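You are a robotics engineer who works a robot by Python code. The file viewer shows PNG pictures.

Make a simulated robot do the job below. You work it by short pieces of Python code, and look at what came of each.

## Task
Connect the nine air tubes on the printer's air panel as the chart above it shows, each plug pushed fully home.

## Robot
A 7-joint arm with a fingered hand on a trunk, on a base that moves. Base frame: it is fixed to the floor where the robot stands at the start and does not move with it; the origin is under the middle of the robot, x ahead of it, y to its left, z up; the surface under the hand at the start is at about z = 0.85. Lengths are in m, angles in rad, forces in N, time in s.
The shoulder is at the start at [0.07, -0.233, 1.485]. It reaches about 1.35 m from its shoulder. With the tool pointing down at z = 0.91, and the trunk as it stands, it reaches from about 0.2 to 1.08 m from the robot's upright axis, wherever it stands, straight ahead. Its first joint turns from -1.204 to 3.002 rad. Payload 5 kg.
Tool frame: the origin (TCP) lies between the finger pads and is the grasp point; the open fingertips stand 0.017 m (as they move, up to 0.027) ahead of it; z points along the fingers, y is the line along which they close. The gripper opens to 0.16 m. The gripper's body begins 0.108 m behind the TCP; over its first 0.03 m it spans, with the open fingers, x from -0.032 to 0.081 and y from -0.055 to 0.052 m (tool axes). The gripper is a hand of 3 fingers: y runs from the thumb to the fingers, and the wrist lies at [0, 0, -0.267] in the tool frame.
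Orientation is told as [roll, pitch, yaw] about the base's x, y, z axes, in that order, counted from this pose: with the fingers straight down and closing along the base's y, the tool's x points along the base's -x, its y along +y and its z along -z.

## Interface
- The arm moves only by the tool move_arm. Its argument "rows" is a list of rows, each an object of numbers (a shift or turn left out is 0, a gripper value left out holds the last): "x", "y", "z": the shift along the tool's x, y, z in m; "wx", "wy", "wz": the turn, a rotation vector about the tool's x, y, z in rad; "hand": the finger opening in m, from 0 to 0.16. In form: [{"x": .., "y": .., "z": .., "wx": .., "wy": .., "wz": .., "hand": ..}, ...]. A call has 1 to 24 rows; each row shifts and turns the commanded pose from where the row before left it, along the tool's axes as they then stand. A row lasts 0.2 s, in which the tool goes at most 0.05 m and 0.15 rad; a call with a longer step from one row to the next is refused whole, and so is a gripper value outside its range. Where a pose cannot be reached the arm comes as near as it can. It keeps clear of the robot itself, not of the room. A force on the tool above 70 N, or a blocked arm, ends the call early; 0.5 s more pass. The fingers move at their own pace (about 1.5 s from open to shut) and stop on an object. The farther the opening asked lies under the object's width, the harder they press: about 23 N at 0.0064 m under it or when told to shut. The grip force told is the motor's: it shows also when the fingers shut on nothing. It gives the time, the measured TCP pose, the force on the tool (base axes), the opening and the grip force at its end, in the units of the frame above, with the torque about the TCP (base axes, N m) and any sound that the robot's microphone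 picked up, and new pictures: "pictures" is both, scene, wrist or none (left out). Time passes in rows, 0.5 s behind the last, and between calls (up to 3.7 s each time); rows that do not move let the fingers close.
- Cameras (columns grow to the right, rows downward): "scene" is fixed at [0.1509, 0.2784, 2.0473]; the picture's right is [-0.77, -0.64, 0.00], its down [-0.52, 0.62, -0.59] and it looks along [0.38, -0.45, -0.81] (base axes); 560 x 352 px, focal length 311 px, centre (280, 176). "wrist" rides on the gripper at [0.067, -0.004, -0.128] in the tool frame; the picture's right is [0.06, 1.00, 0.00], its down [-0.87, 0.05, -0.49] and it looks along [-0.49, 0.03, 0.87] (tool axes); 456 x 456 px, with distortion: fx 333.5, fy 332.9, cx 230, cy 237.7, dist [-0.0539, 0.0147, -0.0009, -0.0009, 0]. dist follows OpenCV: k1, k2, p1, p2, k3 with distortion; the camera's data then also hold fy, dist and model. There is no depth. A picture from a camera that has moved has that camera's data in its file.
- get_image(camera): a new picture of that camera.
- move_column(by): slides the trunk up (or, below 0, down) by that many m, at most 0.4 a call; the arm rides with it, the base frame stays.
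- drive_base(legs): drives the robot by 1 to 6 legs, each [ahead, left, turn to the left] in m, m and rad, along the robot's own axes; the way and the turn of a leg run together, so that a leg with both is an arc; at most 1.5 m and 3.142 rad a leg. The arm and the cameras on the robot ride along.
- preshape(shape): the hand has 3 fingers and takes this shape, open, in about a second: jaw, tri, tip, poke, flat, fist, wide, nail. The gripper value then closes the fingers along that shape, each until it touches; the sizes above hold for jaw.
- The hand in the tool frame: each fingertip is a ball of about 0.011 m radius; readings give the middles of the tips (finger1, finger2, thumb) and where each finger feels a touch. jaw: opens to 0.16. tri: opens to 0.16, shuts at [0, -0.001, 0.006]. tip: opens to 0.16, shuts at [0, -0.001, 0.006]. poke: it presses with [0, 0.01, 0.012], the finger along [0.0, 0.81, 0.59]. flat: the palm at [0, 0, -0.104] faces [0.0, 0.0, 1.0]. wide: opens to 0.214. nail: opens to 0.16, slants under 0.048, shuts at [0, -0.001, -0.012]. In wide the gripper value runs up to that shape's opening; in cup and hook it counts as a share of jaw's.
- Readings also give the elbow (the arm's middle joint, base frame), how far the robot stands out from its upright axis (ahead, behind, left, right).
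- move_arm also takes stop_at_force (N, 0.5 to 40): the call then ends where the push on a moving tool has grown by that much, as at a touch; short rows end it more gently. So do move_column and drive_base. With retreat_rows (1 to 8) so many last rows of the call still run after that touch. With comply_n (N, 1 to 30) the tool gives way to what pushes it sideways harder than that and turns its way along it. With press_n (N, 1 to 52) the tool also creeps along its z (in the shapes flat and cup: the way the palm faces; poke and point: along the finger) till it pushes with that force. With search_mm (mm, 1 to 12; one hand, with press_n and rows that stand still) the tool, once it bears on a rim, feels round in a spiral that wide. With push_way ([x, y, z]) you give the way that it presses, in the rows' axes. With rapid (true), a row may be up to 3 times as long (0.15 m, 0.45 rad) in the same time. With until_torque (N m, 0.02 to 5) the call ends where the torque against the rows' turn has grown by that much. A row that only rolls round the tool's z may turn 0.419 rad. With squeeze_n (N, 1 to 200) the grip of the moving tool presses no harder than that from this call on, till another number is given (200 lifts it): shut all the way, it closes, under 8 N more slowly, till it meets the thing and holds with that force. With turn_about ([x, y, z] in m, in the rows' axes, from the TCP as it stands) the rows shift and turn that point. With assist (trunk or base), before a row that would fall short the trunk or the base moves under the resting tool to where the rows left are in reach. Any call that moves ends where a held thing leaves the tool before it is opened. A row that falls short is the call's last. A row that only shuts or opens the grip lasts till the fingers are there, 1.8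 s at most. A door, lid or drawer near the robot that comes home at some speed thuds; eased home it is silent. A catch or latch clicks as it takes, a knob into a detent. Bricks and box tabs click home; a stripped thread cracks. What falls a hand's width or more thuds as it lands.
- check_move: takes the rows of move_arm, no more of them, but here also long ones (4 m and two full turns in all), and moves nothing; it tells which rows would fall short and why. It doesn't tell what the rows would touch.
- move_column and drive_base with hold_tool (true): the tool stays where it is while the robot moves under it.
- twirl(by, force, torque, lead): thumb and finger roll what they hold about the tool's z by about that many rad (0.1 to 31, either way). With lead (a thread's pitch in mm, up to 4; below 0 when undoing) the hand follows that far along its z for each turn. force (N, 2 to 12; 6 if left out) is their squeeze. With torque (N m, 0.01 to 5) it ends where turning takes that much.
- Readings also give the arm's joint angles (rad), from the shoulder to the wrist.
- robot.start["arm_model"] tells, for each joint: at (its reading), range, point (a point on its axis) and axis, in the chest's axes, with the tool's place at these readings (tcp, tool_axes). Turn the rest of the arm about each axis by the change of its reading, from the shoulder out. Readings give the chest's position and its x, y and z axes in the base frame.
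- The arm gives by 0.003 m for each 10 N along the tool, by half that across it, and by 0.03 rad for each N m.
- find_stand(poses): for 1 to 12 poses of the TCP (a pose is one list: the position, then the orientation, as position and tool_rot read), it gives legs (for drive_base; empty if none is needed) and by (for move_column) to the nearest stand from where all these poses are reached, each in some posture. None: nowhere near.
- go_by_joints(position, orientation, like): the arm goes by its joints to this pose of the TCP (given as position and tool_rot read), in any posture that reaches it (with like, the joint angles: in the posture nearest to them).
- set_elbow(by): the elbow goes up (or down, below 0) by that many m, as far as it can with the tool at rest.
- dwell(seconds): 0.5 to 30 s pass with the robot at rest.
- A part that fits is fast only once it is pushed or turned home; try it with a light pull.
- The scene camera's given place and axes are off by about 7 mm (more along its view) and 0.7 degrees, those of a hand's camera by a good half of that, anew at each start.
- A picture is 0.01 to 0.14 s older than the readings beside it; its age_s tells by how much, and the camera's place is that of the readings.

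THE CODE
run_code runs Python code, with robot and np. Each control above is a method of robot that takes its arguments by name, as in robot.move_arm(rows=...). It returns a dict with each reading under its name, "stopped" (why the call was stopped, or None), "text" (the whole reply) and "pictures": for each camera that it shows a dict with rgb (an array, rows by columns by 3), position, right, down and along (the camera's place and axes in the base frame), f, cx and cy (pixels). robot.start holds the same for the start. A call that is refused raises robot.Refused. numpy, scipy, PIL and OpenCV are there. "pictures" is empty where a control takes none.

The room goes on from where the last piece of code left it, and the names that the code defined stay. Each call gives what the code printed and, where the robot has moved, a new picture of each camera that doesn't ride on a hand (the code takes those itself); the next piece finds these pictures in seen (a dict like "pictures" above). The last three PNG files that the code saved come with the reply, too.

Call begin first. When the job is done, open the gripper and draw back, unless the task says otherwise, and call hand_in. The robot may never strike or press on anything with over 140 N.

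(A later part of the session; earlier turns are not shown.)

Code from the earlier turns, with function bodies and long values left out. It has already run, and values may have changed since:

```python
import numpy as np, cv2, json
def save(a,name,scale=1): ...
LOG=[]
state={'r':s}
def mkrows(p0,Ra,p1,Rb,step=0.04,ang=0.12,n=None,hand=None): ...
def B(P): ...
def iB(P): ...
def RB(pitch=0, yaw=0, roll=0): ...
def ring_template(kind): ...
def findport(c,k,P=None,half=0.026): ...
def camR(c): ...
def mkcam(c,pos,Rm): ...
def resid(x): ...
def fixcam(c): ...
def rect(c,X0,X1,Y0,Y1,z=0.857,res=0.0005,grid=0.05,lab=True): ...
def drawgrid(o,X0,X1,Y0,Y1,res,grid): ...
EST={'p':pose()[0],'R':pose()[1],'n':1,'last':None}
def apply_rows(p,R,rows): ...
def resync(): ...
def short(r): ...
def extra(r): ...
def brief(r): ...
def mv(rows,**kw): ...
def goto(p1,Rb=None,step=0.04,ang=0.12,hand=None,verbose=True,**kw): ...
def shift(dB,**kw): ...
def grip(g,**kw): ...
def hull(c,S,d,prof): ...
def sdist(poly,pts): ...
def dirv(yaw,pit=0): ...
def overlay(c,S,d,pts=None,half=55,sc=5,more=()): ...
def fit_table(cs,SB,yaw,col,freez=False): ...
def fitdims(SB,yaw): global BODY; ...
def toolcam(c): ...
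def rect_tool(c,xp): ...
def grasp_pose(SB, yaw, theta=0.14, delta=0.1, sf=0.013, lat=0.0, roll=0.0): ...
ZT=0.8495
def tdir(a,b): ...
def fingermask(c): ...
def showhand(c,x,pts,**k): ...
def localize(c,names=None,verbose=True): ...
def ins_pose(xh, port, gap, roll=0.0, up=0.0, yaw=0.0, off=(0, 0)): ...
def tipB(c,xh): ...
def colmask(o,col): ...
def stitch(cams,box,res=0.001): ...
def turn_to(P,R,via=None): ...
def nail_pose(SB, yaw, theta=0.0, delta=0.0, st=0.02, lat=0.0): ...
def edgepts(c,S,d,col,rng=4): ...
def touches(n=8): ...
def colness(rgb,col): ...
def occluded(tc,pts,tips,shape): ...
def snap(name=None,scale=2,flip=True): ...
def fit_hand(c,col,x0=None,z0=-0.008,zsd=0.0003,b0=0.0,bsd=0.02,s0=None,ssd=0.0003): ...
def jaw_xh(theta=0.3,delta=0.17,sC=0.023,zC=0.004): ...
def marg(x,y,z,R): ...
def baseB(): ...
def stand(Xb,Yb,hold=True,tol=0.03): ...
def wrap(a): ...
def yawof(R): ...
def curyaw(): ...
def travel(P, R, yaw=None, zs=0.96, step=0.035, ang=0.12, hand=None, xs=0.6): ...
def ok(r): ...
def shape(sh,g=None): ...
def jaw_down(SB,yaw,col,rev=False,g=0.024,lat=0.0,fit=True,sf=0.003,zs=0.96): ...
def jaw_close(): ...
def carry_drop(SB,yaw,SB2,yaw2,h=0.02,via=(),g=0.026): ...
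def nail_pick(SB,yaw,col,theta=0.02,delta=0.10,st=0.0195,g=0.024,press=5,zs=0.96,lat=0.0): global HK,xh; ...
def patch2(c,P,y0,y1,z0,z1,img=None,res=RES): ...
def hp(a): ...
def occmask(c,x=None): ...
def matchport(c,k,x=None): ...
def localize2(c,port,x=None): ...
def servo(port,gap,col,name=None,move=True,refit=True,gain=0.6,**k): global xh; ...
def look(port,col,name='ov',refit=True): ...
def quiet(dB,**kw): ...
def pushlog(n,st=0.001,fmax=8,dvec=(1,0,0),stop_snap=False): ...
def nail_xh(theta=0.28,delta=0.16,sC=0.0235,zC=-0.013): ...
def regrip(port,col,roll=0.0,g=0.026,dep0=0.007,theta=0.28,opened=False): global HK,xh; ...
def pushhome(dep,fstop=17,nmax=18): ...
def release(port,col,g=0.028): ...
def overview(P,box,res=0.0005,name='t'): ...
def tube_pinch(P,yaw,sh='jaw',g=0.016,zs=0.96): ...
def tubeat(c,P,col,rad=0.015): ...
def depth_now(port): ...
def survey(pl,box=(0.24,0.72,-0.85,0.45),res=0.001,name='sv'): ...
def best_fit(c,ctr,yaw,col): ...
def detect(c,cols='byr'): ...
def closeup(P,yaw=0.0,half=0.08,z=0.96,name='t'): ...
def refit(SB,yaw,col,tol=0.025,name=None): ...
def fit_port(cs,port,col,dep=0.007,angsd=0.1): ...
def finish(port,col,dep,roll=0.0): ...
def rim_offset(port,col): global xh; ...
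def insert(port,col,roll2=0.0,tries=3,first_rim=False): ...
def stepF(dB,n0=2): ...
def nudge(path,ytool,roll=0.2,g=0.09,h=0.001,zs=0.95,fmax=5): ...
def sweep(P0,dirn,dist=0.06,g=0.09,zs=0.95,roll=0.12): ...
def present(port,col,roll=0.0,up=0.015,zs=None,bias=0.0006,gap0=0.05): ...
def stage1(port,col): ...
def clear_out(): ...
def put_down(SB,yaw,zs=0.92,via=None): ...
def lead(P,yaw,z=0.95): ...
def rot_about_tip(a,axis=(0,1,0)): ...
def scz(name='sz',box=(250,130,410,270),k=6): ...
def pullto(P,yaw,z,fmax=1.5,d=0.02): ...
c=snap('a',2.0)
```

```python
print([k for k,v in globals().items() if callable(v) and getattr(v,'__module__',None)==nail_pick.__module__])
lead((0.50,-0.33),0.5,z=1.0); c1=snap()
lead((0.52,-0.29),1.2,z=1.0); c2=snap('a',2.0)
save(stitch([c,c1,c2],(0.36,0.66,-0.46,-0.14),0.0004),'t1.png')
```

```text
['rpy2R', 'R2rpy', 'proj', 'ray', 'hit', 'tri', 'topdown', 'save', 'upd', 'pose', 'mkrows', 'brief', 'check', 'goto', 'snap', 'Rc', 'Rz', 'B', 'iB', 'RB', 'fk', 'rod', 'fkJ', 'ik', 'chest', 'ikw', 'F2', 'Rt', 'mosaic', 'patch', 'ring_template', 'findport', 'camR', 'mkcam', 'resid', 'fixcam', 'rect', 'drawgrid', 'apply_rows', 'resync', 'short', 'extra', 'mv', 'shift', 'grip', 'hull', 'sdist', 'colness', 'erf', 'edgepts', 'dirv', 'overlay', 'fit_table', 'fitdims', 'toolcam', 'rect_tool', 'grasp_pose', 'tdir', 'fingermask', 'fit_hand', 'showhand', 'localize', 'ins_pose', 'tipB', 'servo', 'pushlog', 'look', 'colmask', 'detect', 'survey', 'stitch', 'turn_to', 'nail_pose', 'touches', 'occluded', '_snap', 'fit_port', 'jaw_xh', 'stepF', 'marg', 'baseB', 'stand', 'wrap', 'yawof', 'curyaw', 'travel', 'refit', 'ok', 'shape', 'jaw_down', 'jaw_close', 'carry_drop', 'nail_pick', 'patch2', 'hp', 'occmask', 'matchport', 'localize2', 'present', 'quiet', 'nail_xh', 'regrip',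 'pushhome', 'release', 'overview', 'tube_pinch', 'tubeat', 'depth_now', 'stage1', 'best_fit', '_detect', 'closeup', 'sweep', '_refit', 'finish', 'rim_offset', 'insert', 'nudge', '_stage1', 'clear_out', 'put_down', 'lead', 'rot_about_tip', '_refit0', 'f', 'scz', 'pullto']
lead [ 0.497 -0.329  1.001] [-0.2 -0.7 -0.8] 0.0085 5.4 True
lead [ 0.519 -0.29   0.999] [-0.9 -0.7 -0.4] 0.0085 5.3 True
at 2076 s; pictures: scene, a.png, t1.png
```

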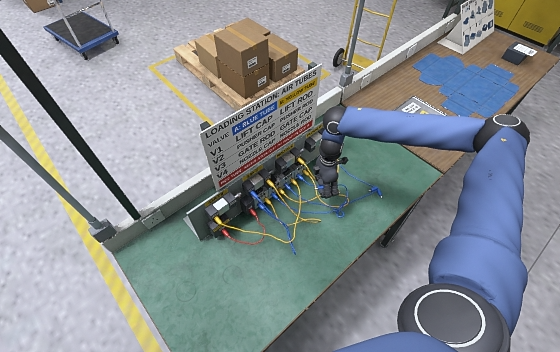

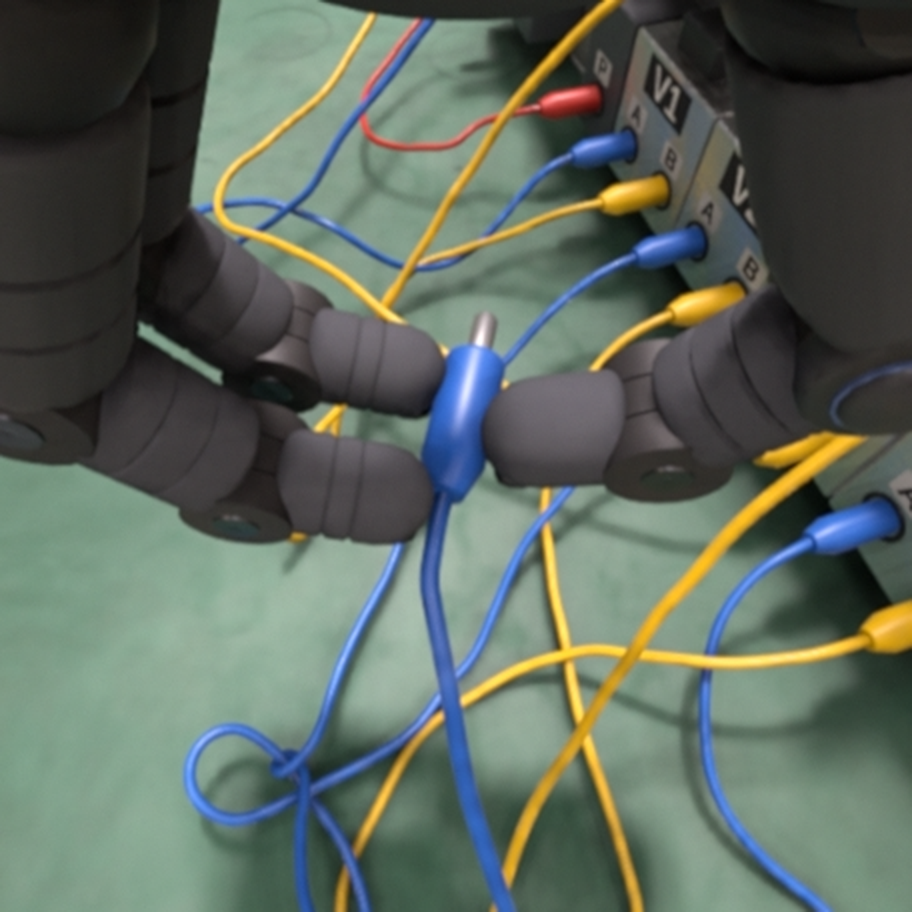

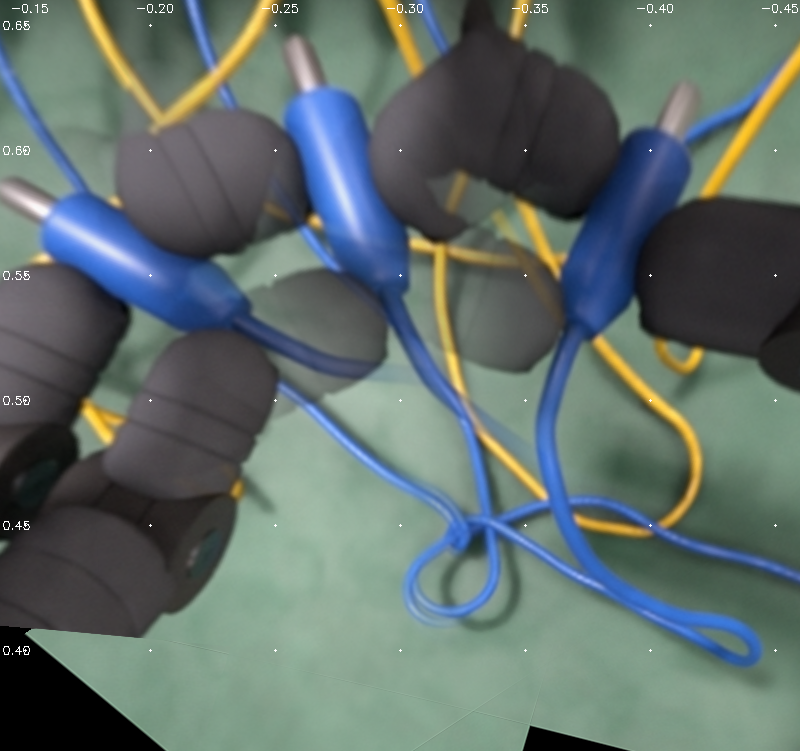

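```python
lead((0.525,-0.28),1.45,z=0.93)
c=snap('a',1.5)
put_down((0.530,-0.259),1.35,zs=0.90)
ok(travel(B([0.47,-0.29,1.02]),RB(0,0),yaw=0,zs=1.02)); shape('jaw',0.16); c=snap('b',2.0)
save(rect(c,0.36,0.64,-0.46,-0.16,z=0.8565,res=0.00035,grid=0.02),'t1.png')
```

```text
lead [ 0.525 -0.281  0.929] [ 0.1 -0.6 -0.2] 0.0084 5.4 True
put B [ 0.5267 -0.279   0.8503] F [-0.2 -0.2  0.5] T [ 0.02 -0.03 -0.03] gap 0.0073 grip 3.4 stop None {'touch': [[0.0095, 0.005, -0.0045], [-0.0118, 0.0036, -0.0065], [-0.0039, -0.0063, -0.0062]]}
at 2091 s; pictures: scene, a.png, b.png, t1.png
```

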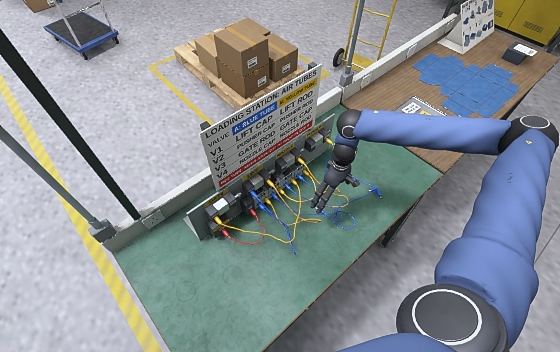

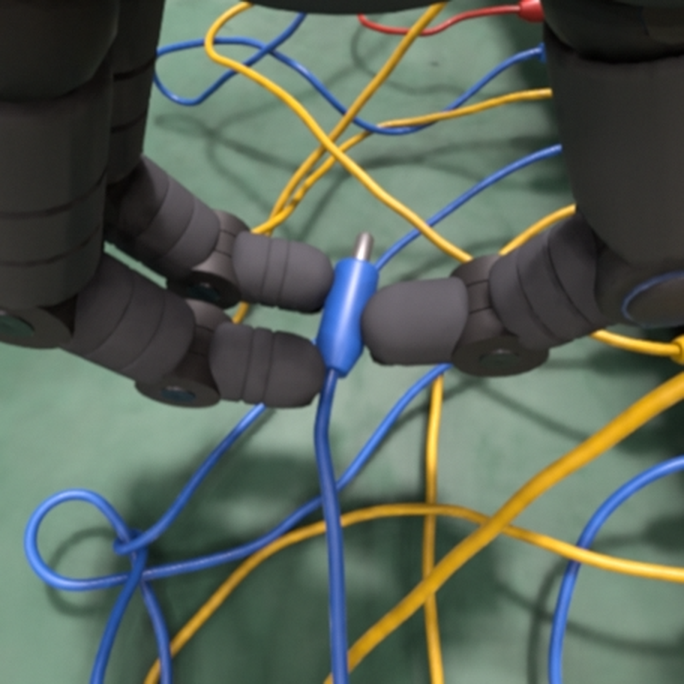

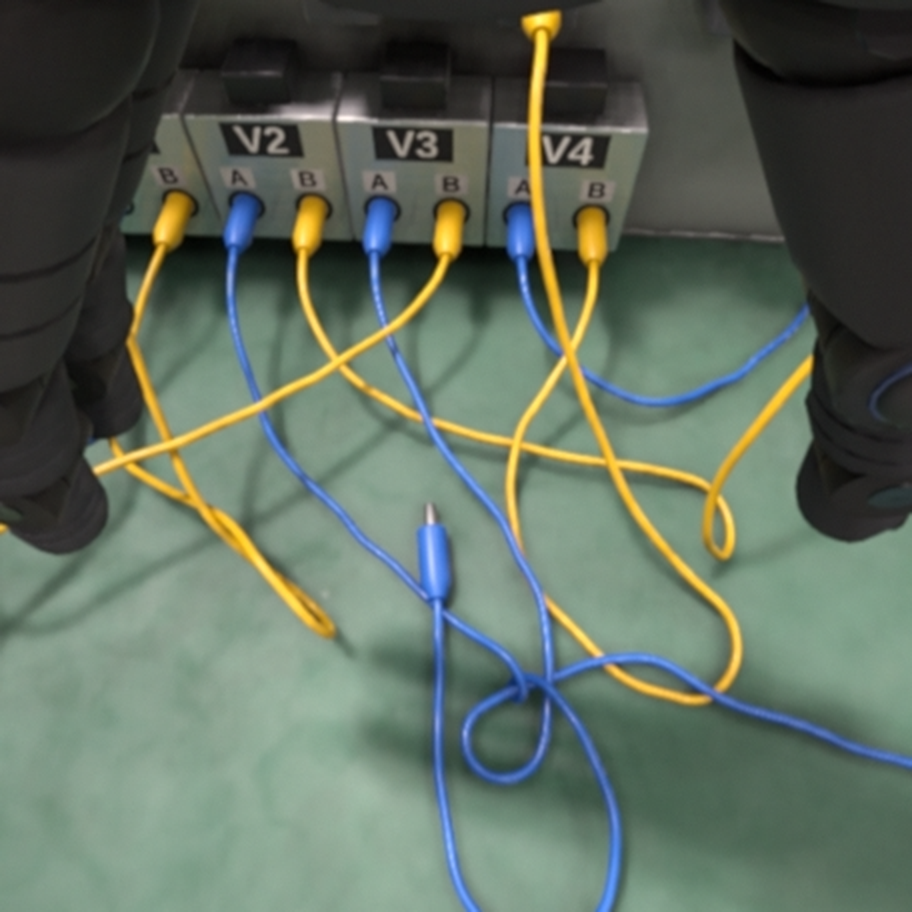

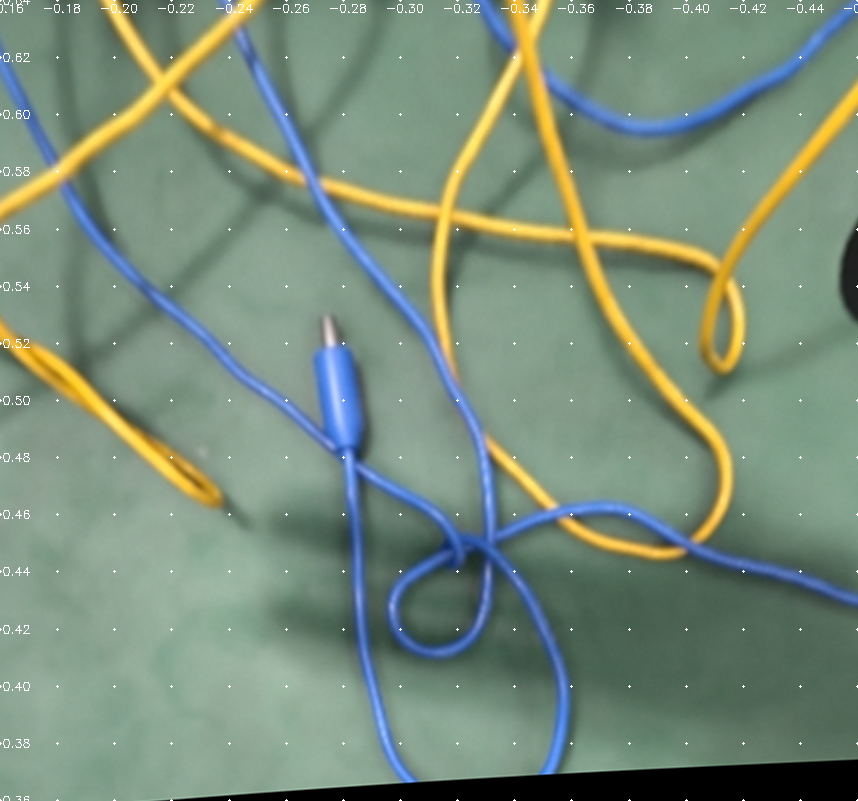

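```python
print(state['r']['text'][:600])
ok(travel(B([0.40,-0.30,1.02]),RB(0,0),yaw=0,zs=1.02)); c3=snap()
save(stitch([c,c3],(0.28,0.64,-0.48,-0.14),0.0004),'t1.png')
```

```text
clock: 2090.9
position: [0.4235, -0.3524, 1.0205]
tool_rot: [0.006, -0.004, -0.137]
force: [0.6, 0.0, -0.4]
mean force: [-0.41, -0.59, 0.04]
wrist_torque: [0.01, -0.02, 0.0]
finger_gap: 0.16
grip_force: 0.0
shape: jaw
fingertips: [[0.0148, 0.0895, 0.0065], [-0.0152, 0.0903, 0.0067], [-0.0002, -0.0924, 0.0052]]
joint angles: [0.972, 1.449, -1.253, 1.963, -1.333, -0.171, 0.496]
elbow: [0.0287, -0.4877, 1.4911]
joints allow a turn about the tool's z of: [2.443, -3.491]
trunk travel left (down, up): [-0.924, 0.016]
robot x, y, heading: [-0.0315, 0.313, -0.122]
stands out: [0.607, 0.28, 0.28, 0.88]
at 2092 s; pictures: scene, t1.png
```

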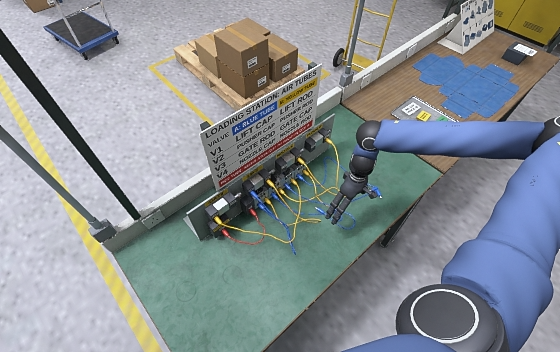

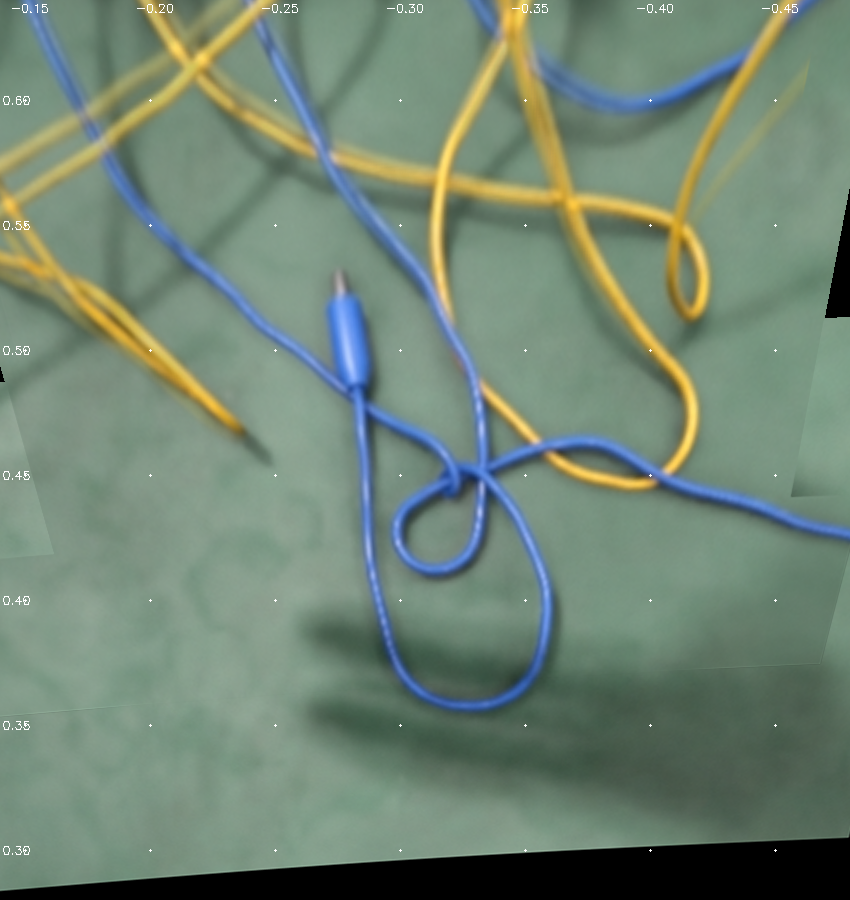

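```python
for r in LOG[-9:]: print(r['clock'] if 'clock' in r else '', brief(r))
print([ (r.get('clock'),extra(r)) for r in LOG if any('sound' in k or 'heard' in k for k in r) and 'snap' not in str(extra(r))][-10:])
```

```text
2079.9 B [ 0.5268 -0.2787  0.9003] F [ 0.3 -0.3  0. ] T [ 0.01  0.01 -0.01] gap 0.0079 grip 3.3 stop None {'touch': [[0.0099, 0.0048, -0.005], [-0.0139, 0.0042, -0.0074], [-0.0043, -0.0075, -0.0062]]}
2080.9 B [ 0.5247 -0.2794  0.8633] F [-0.2 -0.2 -0.5] T [-0.    0.01  0.02] gap 0.0073 grip 3.3 stop None {'touch': [[0.01, 0.0051, -0.0036], [-0.012, 0.0046, -0.006], [-0.0034, -0.008, -0.0046]]}
2082.3 B [ 0.5267 -0.279   0.8503] F [-0.2 -0.2  0.5] T [ 0.02 -0.03 -0.03] gap 0.0073 grip 3.4 stop None {'touch': [[0.0095, 0.005, -0.0045], [-0.0118, 0.0036, -0.0065], [-0.0039, -0.0063, -0.0062]]}
2083.5 B [ 0.5266 -0.2793  0.85  ] F [-0.3 -0.2  1.4] T [-0.03 -0.03 -0.04] gap 0.027 grip 0.0 stop None {'mean force': [-0.54, 0.16, 1.18]}
2085.0 B [ 0.5258 -0.2795  0.93  ] F [ 0.2  0.7 -0.3] T [ 0.03 -0.02 -0.02] gap 0.0265 grip 0.2 stop None {}
2086.1 B [ 0.5244 -0.2799  1.0224] F [-1.1  0.   0.4] T [-0.01  0.01  0.01] gap 0.0265 grip 0.1 stop None {}
2089.7 B [ 0.468  -0.2905  1.0204] F [ 0.1 -0.3  0.5] T [ 0.01  0.   -0.02] gap 0.0265 grip 0.0 stop None {}
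2090.9 B [ 0.4681 -0.2905  1.0205] F [ 0.6  0.1 -0.4] T [ 0.01 -0.02  0.  ] gap 0.16 grip 0.0 stop None {'mean force': [-0.41, -0.59, 0.04]}
2092.1 B [ 0.4    -0.3018  1.0188] F [ 0.1 -0.8  0.2] T [0.01 0.02 0.  ] gap 0.16 grip 0.0 stop None {}
[]
at 2092 s; pictures: none, as the robot has not moved
```

```python
def astride(C,head,path,side=-1,g=0.08,roll=-0.15,press=2,zs=0.96):
    shape('jaw',g); ft=np.array(state['r']['fingertips']); m=0.5*(ft[0]+ft[1])
    def PR(C,h,dz):
        R=RB(0,h+side*np.pi/2,roll); return B([C[0],C[1],ZT+0.017+dz])-R@m,R
    p,R=PR(C,head,0.04); ok(travel(p,R,yaw=head+side*np.pi/2,zs=zs))
    p,R=PR(C,head,0.012); goto(p,R,step=0.008,verbose=False)
    p1,R=PR(C,head,-0.008); r=mv(mkrows(EST['p'],R,p1,R,step=0.001)[:24],stop_at_force=2)
    r=mv([{}]*5,press_n=press)
    dz=EST['p'][2]-PR(C,head,0)[0][2]; print('height',round(dz,4),brief(r))
    for C2,h2 in path:
        p,R=PR(C2,h2,0); p[2]=EST['p'][2]
        r=mv(mkrows(EST['p'],EST['R'],p,R,step=0.004,ang=0.05)[:24],press_n=press); print(round(EST['p'][2]-PR(C2,h2,0)[0][2],4),brief(r))
    shift([0,0,0.08],step=0.02,verbose=False)
ds=detect(c,'b'); print(ds)
xx,pts,e=fit_table([c],(0.518,-0.276),0.1,'b'); print(xx,e)
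```

```text
[('b', array([ 0.5162, -0.2762]), 0.142, 0.5), ('b', array([ 0.4522, -0.3475]), -1.356, 0.83)]
[ 5.16257148e-01 -2.76150618e-01  8.56500625e-01  1.41872959e-01
  1.49052803e-06 -4.08292545e-01] 0.5108288849283498
at 2092 s; pictures: none, as the robot has not moved
```

```python
astride((0.5045,-0.278),0.14,[((0.48,-0.276),0.14),((0.445,-0.258),0.3),((0.41,-0.22),0.8),((0.41,-0.165),1.3)],zs=1.0)
shape('jaw',0.16)
ok(travel(B([0.43,-0.27,1.02]),RB(0,0),yaw=0,zs=1.02)); c=snap()
save(rect(c,0.31,0.62,-0.44,-0.10,z=0.8565,res=0.0004,grid=0.02),'t1.png'); print(detect(c,'b'))
```

```text
height -0.0025 B [ 0.4565 -0.2846  0.8778] F [ 0.2 -0.1  0.9] T [-0.04 -0.1   0.01] gap 0.0803 grip 0.1 stop None {'mean force': [-0.41, -0.05, 1.39], 'touch': [[0.0074, 0.0521, 0.0102], [-0.0066, 0.0516, 0.0109], None]}
-0.0032 B [ 0.4319 -0.2838  0.8771] F [ 0.8 -0.4  1. ] T [ 0.05 -0.06 -0.03] gap 0.0805 grip 0.1 stop None {'touch': [[0.0071, 0.0517, 0.0102], [-0.0066, 0.0514, 0.0112], None]}
-0.0029 B [ 0.3979 -0.2727  0.8774] F [3.3 1.5 1.4] T [ 0.1  -0.14 -0.05] gap 0.0813 grip 0.0 stop None {'touch': [[0.0064, 0.0499, 0.0105], [-0.007, 0.0537, 0.011], None]}
-0.0043 B [ 0.3759 -0.2553  0.876 ] F [0.2 0.  1.5] T [ 0.06 -0.07 -0.02] gap 0.08 grip 0.0 stop None {'touch': [[0.0107, 0.0508, 0.0183], None, None]}
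-0.0047 B [ 0.3981 -0.2133  0.8756] F [ 1.  -0.6  4.4] T [ 0.15 -0.11 -0.09] gap 0.0805 grip 0.1 stop None {'touch': [[0.012, 0.0507, 0.0196], [-0.0168, 0.0541, 0.0164], None]}
[('b', array([ 0.7123, -0.3205]), 3.114, 0.46), ('b', array([ 0.4651, -0.139 ]), 0.587, 0.44), ('b', array([ 0.3483, -0.4125]), -2.812, 0.22)]
at 2121 s; pictures: scene, t1.png
```

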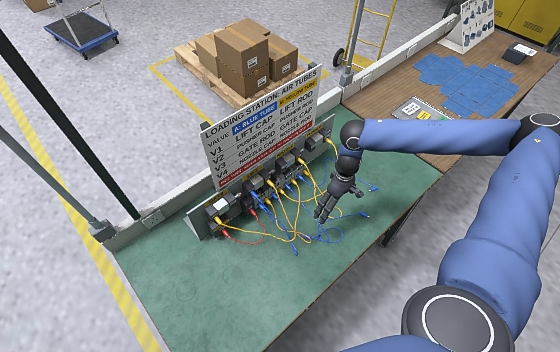

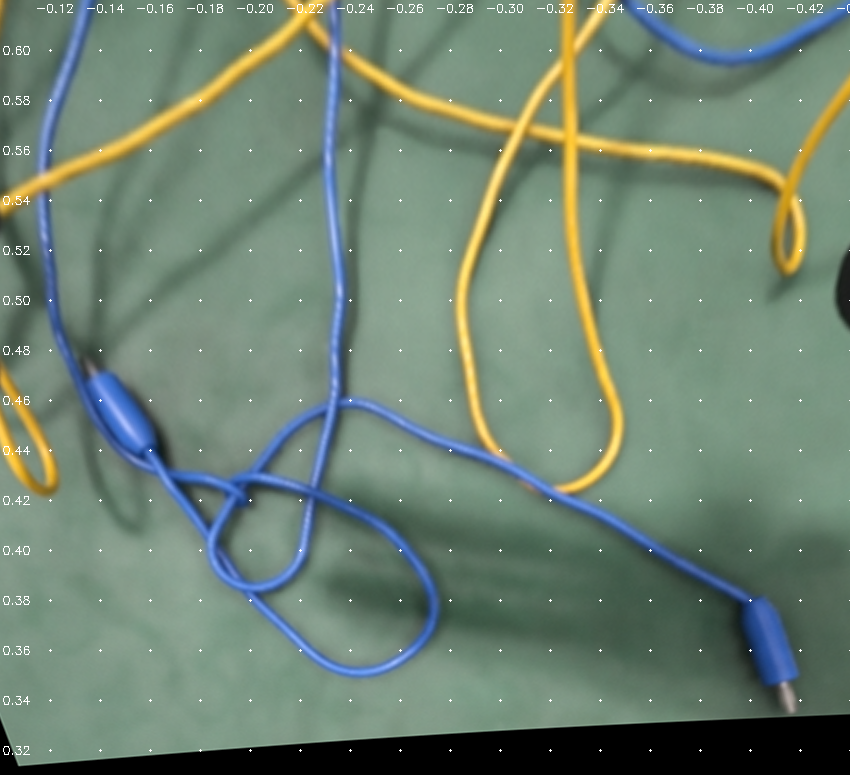

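```python
stand(-0.08,0.36)
ok(travel(B([0.47,-0.17,1.03]),RB(0,0),yaw=0,zs=1.03)); ca=snap('a',2.0)
ok(travel(B([0.44,-0.20,1.03]),RB(0,1.3),yaw=1.3,zs=1.03)); cb=snap('b',2.0)
ok(travel(B([0.44,-0.15,1.03]),RB(0,-1.0),yaw=-1.0,zs=1.03)); cc=snap('cc',2.0)
```

```text
base [-0.08   0.363] tool [ 0.431 -0.269  1.018] None [] [1.223, 1.531, -1.55, 1.979, -1.278, -0.145, 0.445]
at 2132 s; pictures: scene, a.png, b.png, cc.png
```

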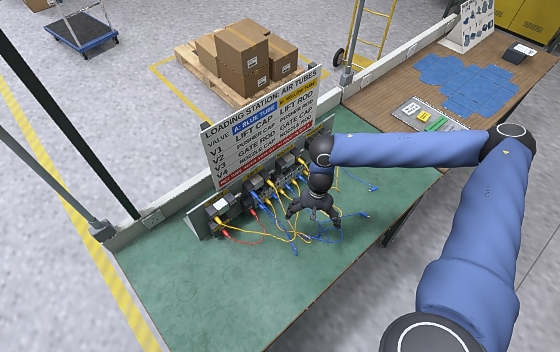

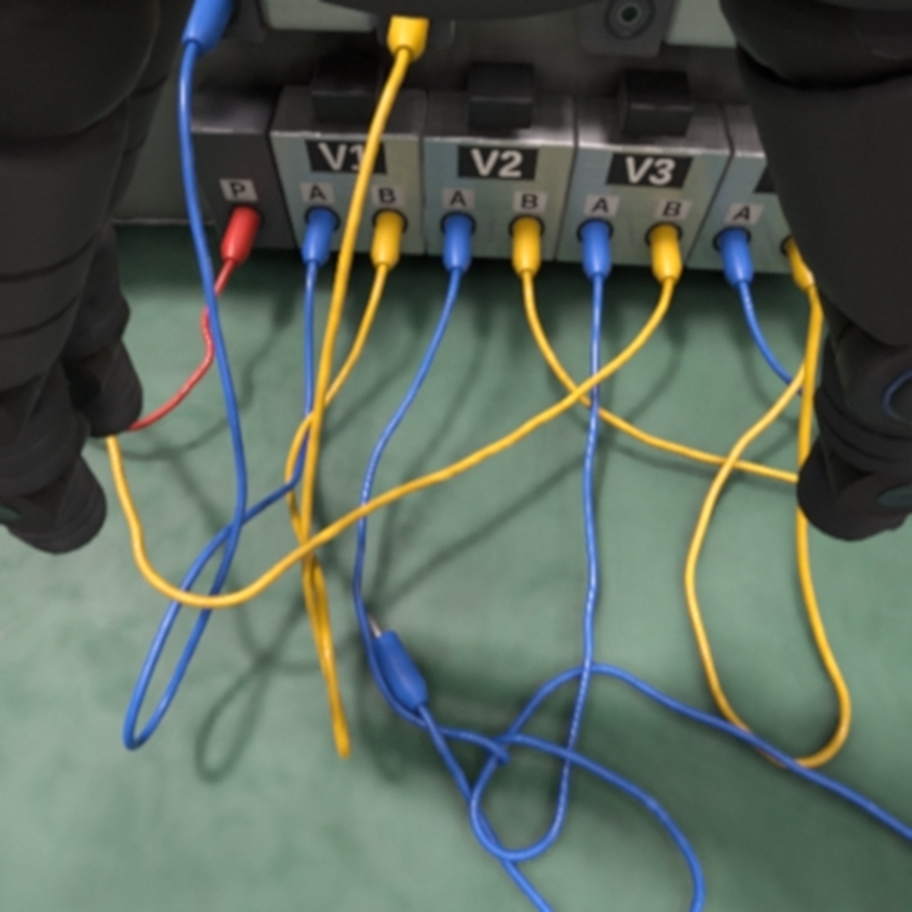

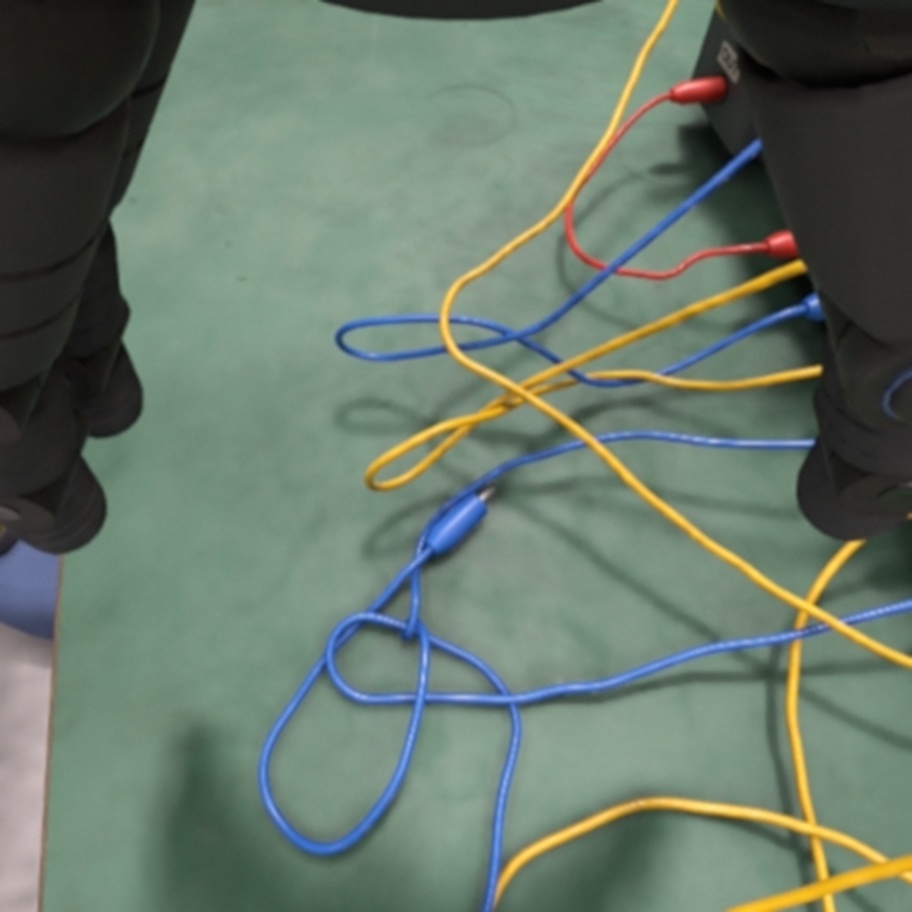

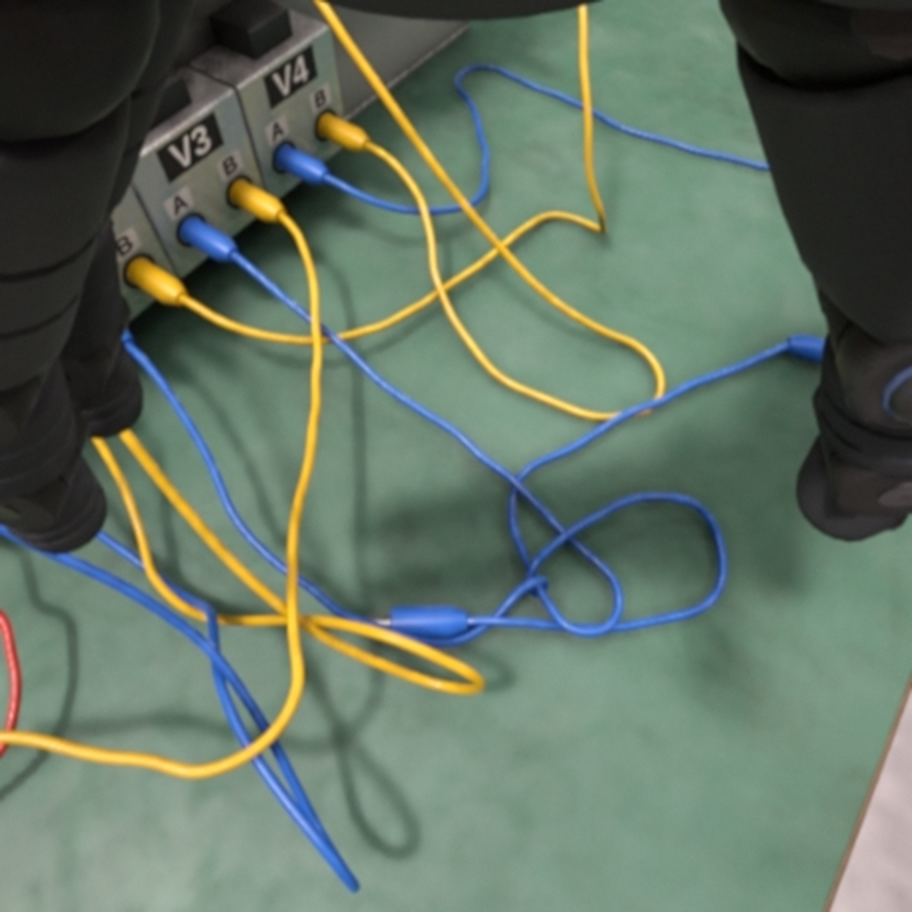

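```python
for r in LOG:
    if r['finger_gap']<0.0025 and r['shape']=='jaw' and r.get('touch') and iB(r['position'])[0]<0.62:
        print(r['clock'],np.round(iB(r['position']),3),r['finger_gap'],r['grip_force'],r.get('touch'),np.round(r['force'],1))
```

```text
136.9 [ 0.551 -0.285  0.872] 0.0 5.3 [[0.0175, 0.0055, 0.0179], [-0.0137, 0.0046, 0.013], [0.001, -0.0054, 0.0109]] [-0.6  0.6  2.8]
137.7 [ 0.551 -0.285  0.872] 0.0 5.3 [[0.0114, 0.0034, 0.0127], [-0.0133, 0.0051, 0.0132], [0.001, -0.0051, 0.0112]] [0.2 1.2 2.7]
at 2132 s; pictures: none, as the robot has not moved
```

```python
for r in LOG:
    if r['finger_gap']<0.002 and iB(r['position'])[0]<0.63 and r['grip_force']>1:
        print(r['clock'],r['shape'],np.round(iB(r['position']),3),r['finger_gap'],r['grip_force'],r.get('touch'),np.round(r['force'],1),r['fingertips'])
```

```text
136.9 jaw [ 0.551 -0.285  0.872] 0.0 5.3 [[0.0175, 0.0055, 0.0179], [-0.0137, 0.0046, 0.013], [0.001, -0.0054, 0.0109]] [-0.6  0.6  2.8] [[0.0151, 0.0089, 0.0071], [-0.0152, 0.0123, 0.0065], [0.0001, -0.0154, 0.0042]]
137.7 jaw [ 0.551 -0.285  0.872] 0.0 5.3 [[0.0114, 0.0034, 0.0127], [-0.0133, 0.0051, 0.0132], [0.001, -0.0051, 0.0112]] [0.2 1.2 2.7] [[0.0151, 0.0089, 0.0071], [-0.0154, 0.011, 0.0062], [-0.0007, -0.0134, 0.0055]]
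139.7 jaw [ 0.552 -0.285  0.877] 0.0 5.0 None [0.3 0.1 0.4] [[0.0141, 0.0051, 0.0055], [-0.0149, 0.0072, 0.0049], [0.0001, -0.0081, 0.004]]
179.0 jaw [ 0.6   -0.28   0.879] 0.0 23.0 None [0.8 0.3 0.3] [[0.0156, 0.0054, 0.0048], [-0.0149, 0.0045, 0.0052], [0.0001, -0.0047, 0.0037]]
182.1 jaw [ 0.569 -0.28   0.948] 0.0 22.8 None [0.5 1.1 0.6] [[0.0144, 0.0051, 0.007], [-0.0149, 0.0045, 0.0052], [0.0001, -0.0047, 0.0037]]
183.2 jaw [ 0.571 -0.3    0.95 ] 0.0 23.3 None [-0.1  0.4  0.4] [[0.0144, 0.0051, 0.007], [-0.0149, 0.0045, 0.0052], [0.0003, -0.0048, 0.0043]]
484.1 jaw [0.596 0.066 0.869] 0.0 4.8 None [-0.2  0.1  1.5] [[0.0154, 0.0034, 0.006], [-0.0156, 0.0043, 0.0071], [0.0001, -0.0065, 0.0049]]
484.5 jaw [0.595 0.067 0.87 ] 0.0 5.8 None [-0.3  0.  -0.6] [[0.0154, 0.0034, 0.006], [-0.0141, 0.0035, 0.0071], [0.0002, -0.005, 0.0045]]
485.8 jaw [0.575 0.062 0.871] 0.0 5.1 None [ 0.4 -0.2 -0.4] [[0.0154, 0.0034, 0.006], [-0.0141, 0.0035, 0.0071], [0.0002, -0.005, 0.0045]]
489.8 jaw [0.526 0.036 0.871] 0.0 5.1 None [1.3 0.3 1.1] [[0.0154, 0.0034, 0.006], [-0.0141, 0.0035, 0.0071], [0.0002, -0.005, 0.0045]]
505.7 nail [0.593 0.034 0.848] 0.0001 4.8 [[0.0146, 0.0053, -0.0012], [-0.0152, 0.0054, -0.0007], [0.0006, -0.0098, -0.0004]] [ 1.4 -0.5  4.9] [[0.0147, 0.0059, -0.0108], [-0.0149, 0.0059, -0.0121], [-0.0007, -0.0099, -0.0124]]
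506.4 nail [0.592 0.034 0.85 ] 0.0001 4.8 None [ 0.2 -0.1 -0.1] [[0.0146, 0.0045, -0.0121], [-0.0149, 0.0059, -0.0121], [-0.0007, -0.0099, -0.0124]]
507.7 nail [0.562 0.025 0.85 ] 0.0001 4.8 None [ 0.1 -0.2  0.4] [[0.0146, 0.0045, -0.0121], [-0.0149, 0.0059, -0.0121], [-0.0007, -0.0099, -0.0124]]
509.2 nail [0.533 0.015 0.85 ] 0.0001 4.6 None [0.8 0.2 0.1] [[0.0146, 0.0045, -0.0121], [-0.0149, 0.0059, -0.0121], [-0.0007, -0.0099, -0.0124]]
510.3 nail [0.519 0.007 0.849] 0.0001 4.8 None [2.5 1.1 0.1] [[0.0148, 0.0057, -0.0124], [-0.0149, 0.0059, -0.0121], [-0.0007, -0.0099, -0.0124]]
1398.4 jaw [0.371 0.027 0.888] 0.0002 5.1 None [ 0.2 -0.1  0.2] [[0.015, 0.0077, 0.0068], [-0.0143, 0.0075, 0.0058], [0.0006, -0.0098, 0.0054]]
1399.3 jaw [0.373 0.028 0.96 ] 0.0002 4.8 None [-0.4 -0.3 -0.2] [[0.0148, 0.0054, 0.0052], [-0.0149, 0.0058, 0.0061], [-0.0003, -0.0075, 0.0039]]
at 2132 s; pictures: none, as the robot has not moved
```

```python
xx,pts,e=fit_table([ca,cb,cc],(0.465,-0.139),0.59,'b'); print(np.round(xx,4),e)
C=xx[:2]-0.012*dirv(xx[3])[:2]; print(C)
astride(C,xx[3],[((C[0]+0.014,C[1]-0.016),xx[3]-0.15),((0.492,-0.177),0.2)],zs=1.0,press=1.2)
shape('jaw',0.16)
ok(travel(B([0.45,-0.19,1.02]),RB(0,0),yaw=0,zs=1.02)); c=snap()
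save(rect(c,0.33,0.62,-0.34,-0.04,z=0.8565,res=0.0004,grid=0.02),'t1.png'); print(detect(c,'b'))
```

```text
[ 4.6390e-01 -1.3910e-01  8.5820e-01  5.7810e-01 -9.0000e-04  1.2264e+00] 1.6475943724881676
[ 0.45387108 -0.14564218]
height 0.0008 B [ 0.4133 -0.1728  0.8808] F [-0.1  0.4  0.7] T [ 0.06 -0.05 -0.01] gap 0.0802 grip 0.1 stop None {'mean force': [0.56, -0.17, 1.19], 'touch': [None, [-0.0072, 0.0514, 0.0122], None]}
-0.0007 B [ 0.4228 -0.1815  0.8793] F [-0.6  0.3  0.8] T [ 0.04 -0.06  0.03] gap 0.0808 grip 0.0 stop None {'touch': [None, [-0.0072, 0.0503, 0.0111], None]}
-0.0031 B [ 0.4458 -0.187   0.8769] F [-0.5  0.3  0.9] T [ 0.06 -0.04  0.03] gap 0.0803 grip 0.1 stop None {'touch': [[0.0058, 0.0525, 0.0112], [-0.007, 0.0498, 0.0114], None]}
[('b', array([ 0.7061, -0.0686]), 3.105, 0.59), ('b', array([ 0.4902, -0.1685]), 0.273, 0.19)]
at 2152 s; pictures: scene, t1.png
```

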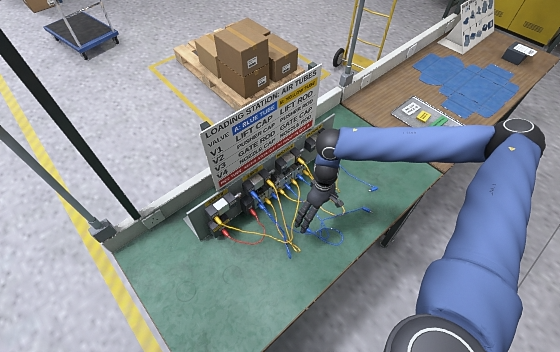

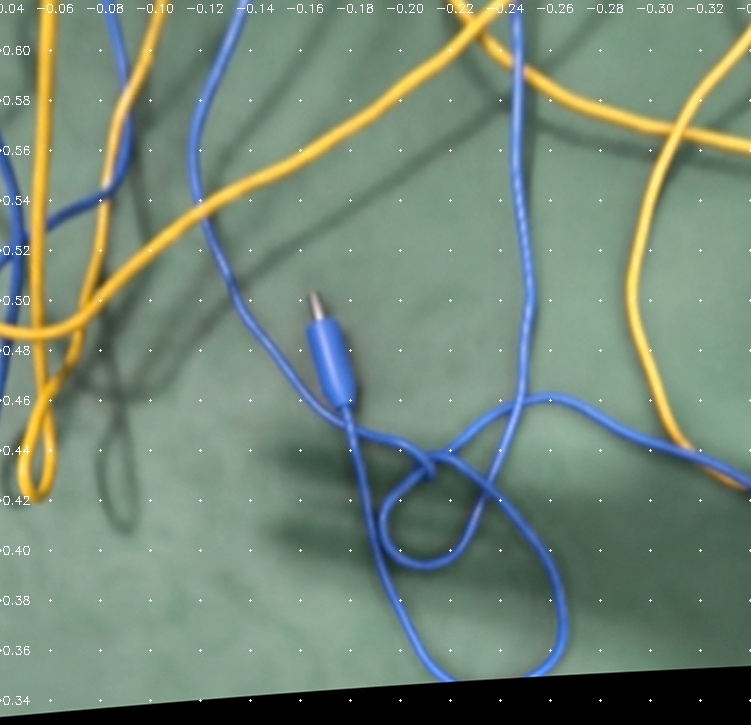

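```python
C=np.array([0.4902,-0.1685])-0.011*dirv(0.273)[:2]
astride(C,0.273,[((0.50,-0.174),0.1),((0.522,-0.182),0.0)],zs=1.0,press=1.5)
shape('jaw',0.16)
ok(travel(B([0.45,-0.19,1.02]),RB(0,0),yaw=0,zs=1.02)); c=snap()
save(rect(c,0.33,0.62,-0.34,-0.04,z=0.8565,res=0.0004,grid=0.02),'t1.png'); print(detect(c,'b'))
```

```text
height 0.0002 B [ 0.432  -0.1846  0.8802] F [-0.6 -0.1  1.6] T [ 0.01 -0.05  0.01] gap 0.0802 grip 0.1 stop None {'mean force': [0.23, -0.25, 1.58]}
-0.0003 B [ 0.4531 -0.1777  0.8797] F [-2.2 -0.   4.4] T [ 0.14 -0.15  0.04] gap 0.0798 grip 0.1 stop None {}
-0.0006 B [ 0.4732 -0.1814  0.8794] F [-1.3  0.   3.5] T [ 0.08 -0.06  0.03] gap 0.0798 grip 0.2 stop None {}
[('b', array([ 0.7341, -0.0713]), -0.063, 0.66), ('b', array([ 0.5137, -0.1767]), 0.002, 0.24)]
at 2175 s; pictures: scene, t1.png
```

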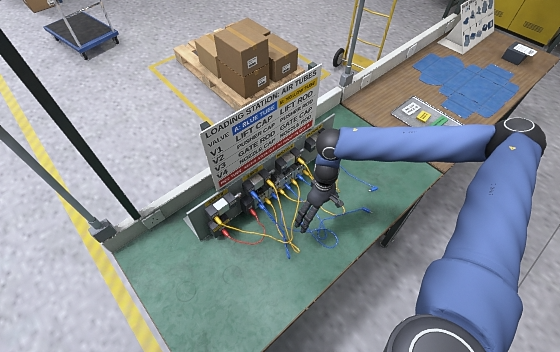

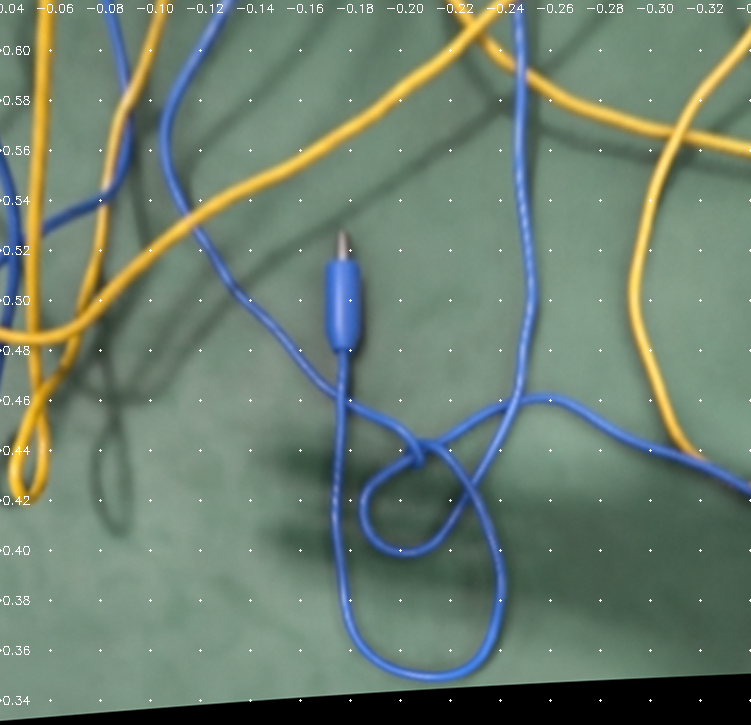

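```python
C=np.array([0.5137,-0.1767])-0.013*dirv(0.0)[:2]
astride(C,0.0,[((0.502,-0.188),0.3),((0.505,-0.198),0.6)],zs=1.0,press=2)
shape('jaw',0.16)
ok(travel(B([0.45,-0.19,1.02]),RB(0,0),yaw=0,zs=1.02)); c=snap()
save(rect(c,0.33,0.62,-0.34,-0.04,z=0.8565,res=0.0004,grid=0.02),'t1.png'); print(detect(c,'b'))
```

```text
height -0.0013 B [ 0.4516 -0.1765  0.8784] F [ 0.2 -0.8  1.3] T [-0.05 -0.11 -0.03] gap 0.0804 grip 0.1 stop None {'mean force': [0.16, -0.19, 1.51], 'touch': [[0.0058, 0.0502, 0.0112], [-0.0068, 0.0512, 0.0109], None]}
-0.0031 B [ 0.4561 -0.2016  0.8766] F [0.6 0.9 2.8] T [ 0.05 -0.14  0.  ] gap 0.0808 grip 0.1 stop None {'touch': [[0.0067, 0.0514, 0.011], [-0.0069, 0.0523, 0.0107], None]}
-0.0025 B [ 0.4673 -0.2254  0.8772] F [0.4 0.7 3.8] T [ 0.11 -0.13  0.05] gap 0.081 grip 0.2 stop None {'touch': [[0.0068, 0.0512, 0.0113], [-0.0066, 0.0529, 0.0107], None]}
[('b', array([ 0.7048, -0.071 ]), 3.128, 0.81), ('b', array([ 0.5147, -0.1946]), 0.198, 0.25)]
at 2197 s; pictures: scene, t1.png
```

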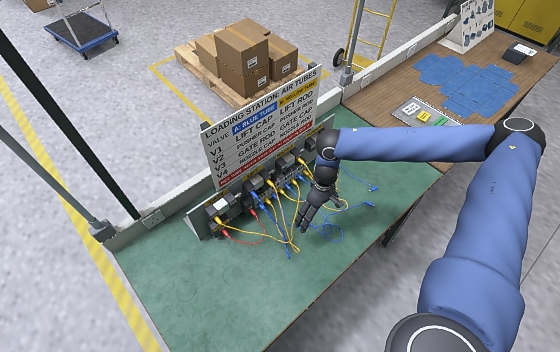

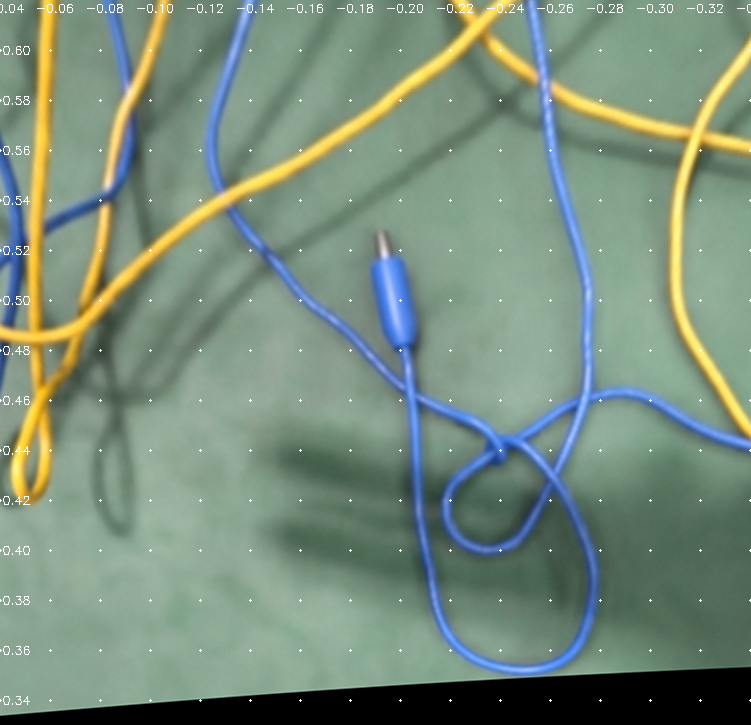

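```python
nudge([(0.510,-0.172),(0.490,-0.160),(0.468,-0.145)],0.95,roll=0.25,g=0.10,h=0.0003,zs=1.0)
shape('jaw',0.16)
ok(travel(B([0.45,-0.19,1.02]),RB(0,0),yaw=0,zs=1.02)); c=snap()
save(rect(c,0.33,0.62,-0.34,-0.04,z=0.8565,res=0.0004,grid=0.02),'t1.png'); print(detect(c,'b'))
```

```text
touch height 0.0001 None [ 0.4 -1.4  0.3]
[('b', array([ 0.7042, -0.0698]), -3.126, 0.87), ('b', array([ 0.5018, -0.1794]), -0.041, 0.21)]
at 2218 s; pictures: scene, t1.png
```

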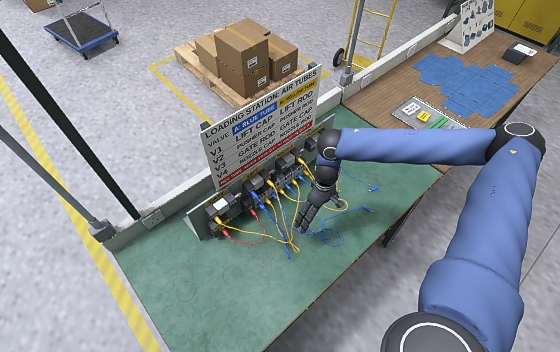

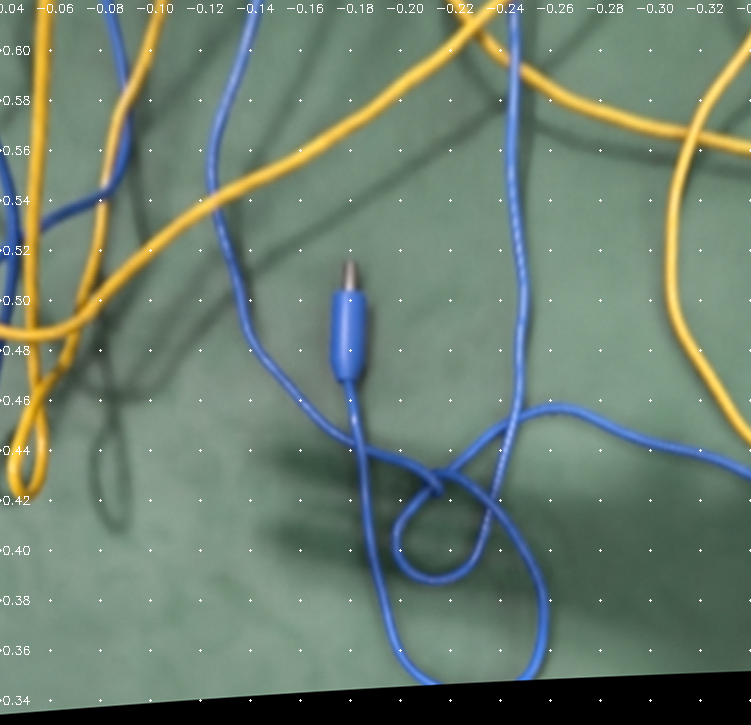

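```python
C=np.array([0.5018,-0.1794])-0.013*dirv(-0.04)[:2]
astride(C,-0.04,[((0.502,-0.181),-0.04),((0.517,-0.184),-0.04)],zs=1.0,press=2,roll=-0.22)
shape('jaw',0.16)
ok(travel(B([0.45,-0.19,1.02]),RB(0,0),yaw=0,zs=1.02)); c=snap()
save(rect(c,0.33,0.62,-0.34,-0.04,z=0.8565,res=0.0004,grid=0.02),'t1.png'); print(detect(c,'b'))
```

```text
height -0.0028 B [ 0.4404 -0.1765  0.8809] F [ 0.3 -0.9  1.9] T [-0.   -0.12 -0.05] gap 0.0803 grip 0.0 stop None {'mean force': [-0.3, -0.07, 1.33], 'touch': [[0.0063, 0.0527, 0.0104], [-0.0068, 0.0513, 0.0107], None]}
-0.0028 B [ 0.4541 -0.1798  0.8809] F [-0.3 -0.7  3.4] T [-0.04 -0.09 -0.01] gap 0.0799 grip 0.1 stop None {'touch': [[0.0074, 0.0512, 0.0107], [-0.0071, 0.0512, 0.0109], None]}
-0.0043 B [ 0.4718 -0.1841  0.8794] F [-1.3 -0.7  3.7] T [-0.01 -0.12 -0.01] gap 0.08 grip 0.0 stop None {'touch': [[0.0076, 0.0514, 0.0111], [-0.0081, 0.0508, 0.01], None]}
[('b', array([ 0.7048, -0.0699]), 3.124, 0.71), ('b', array([ 0.496 , -0.1804]), -0.194, 0.23)]
at 2241 s; pictures: scene, t1.png
```

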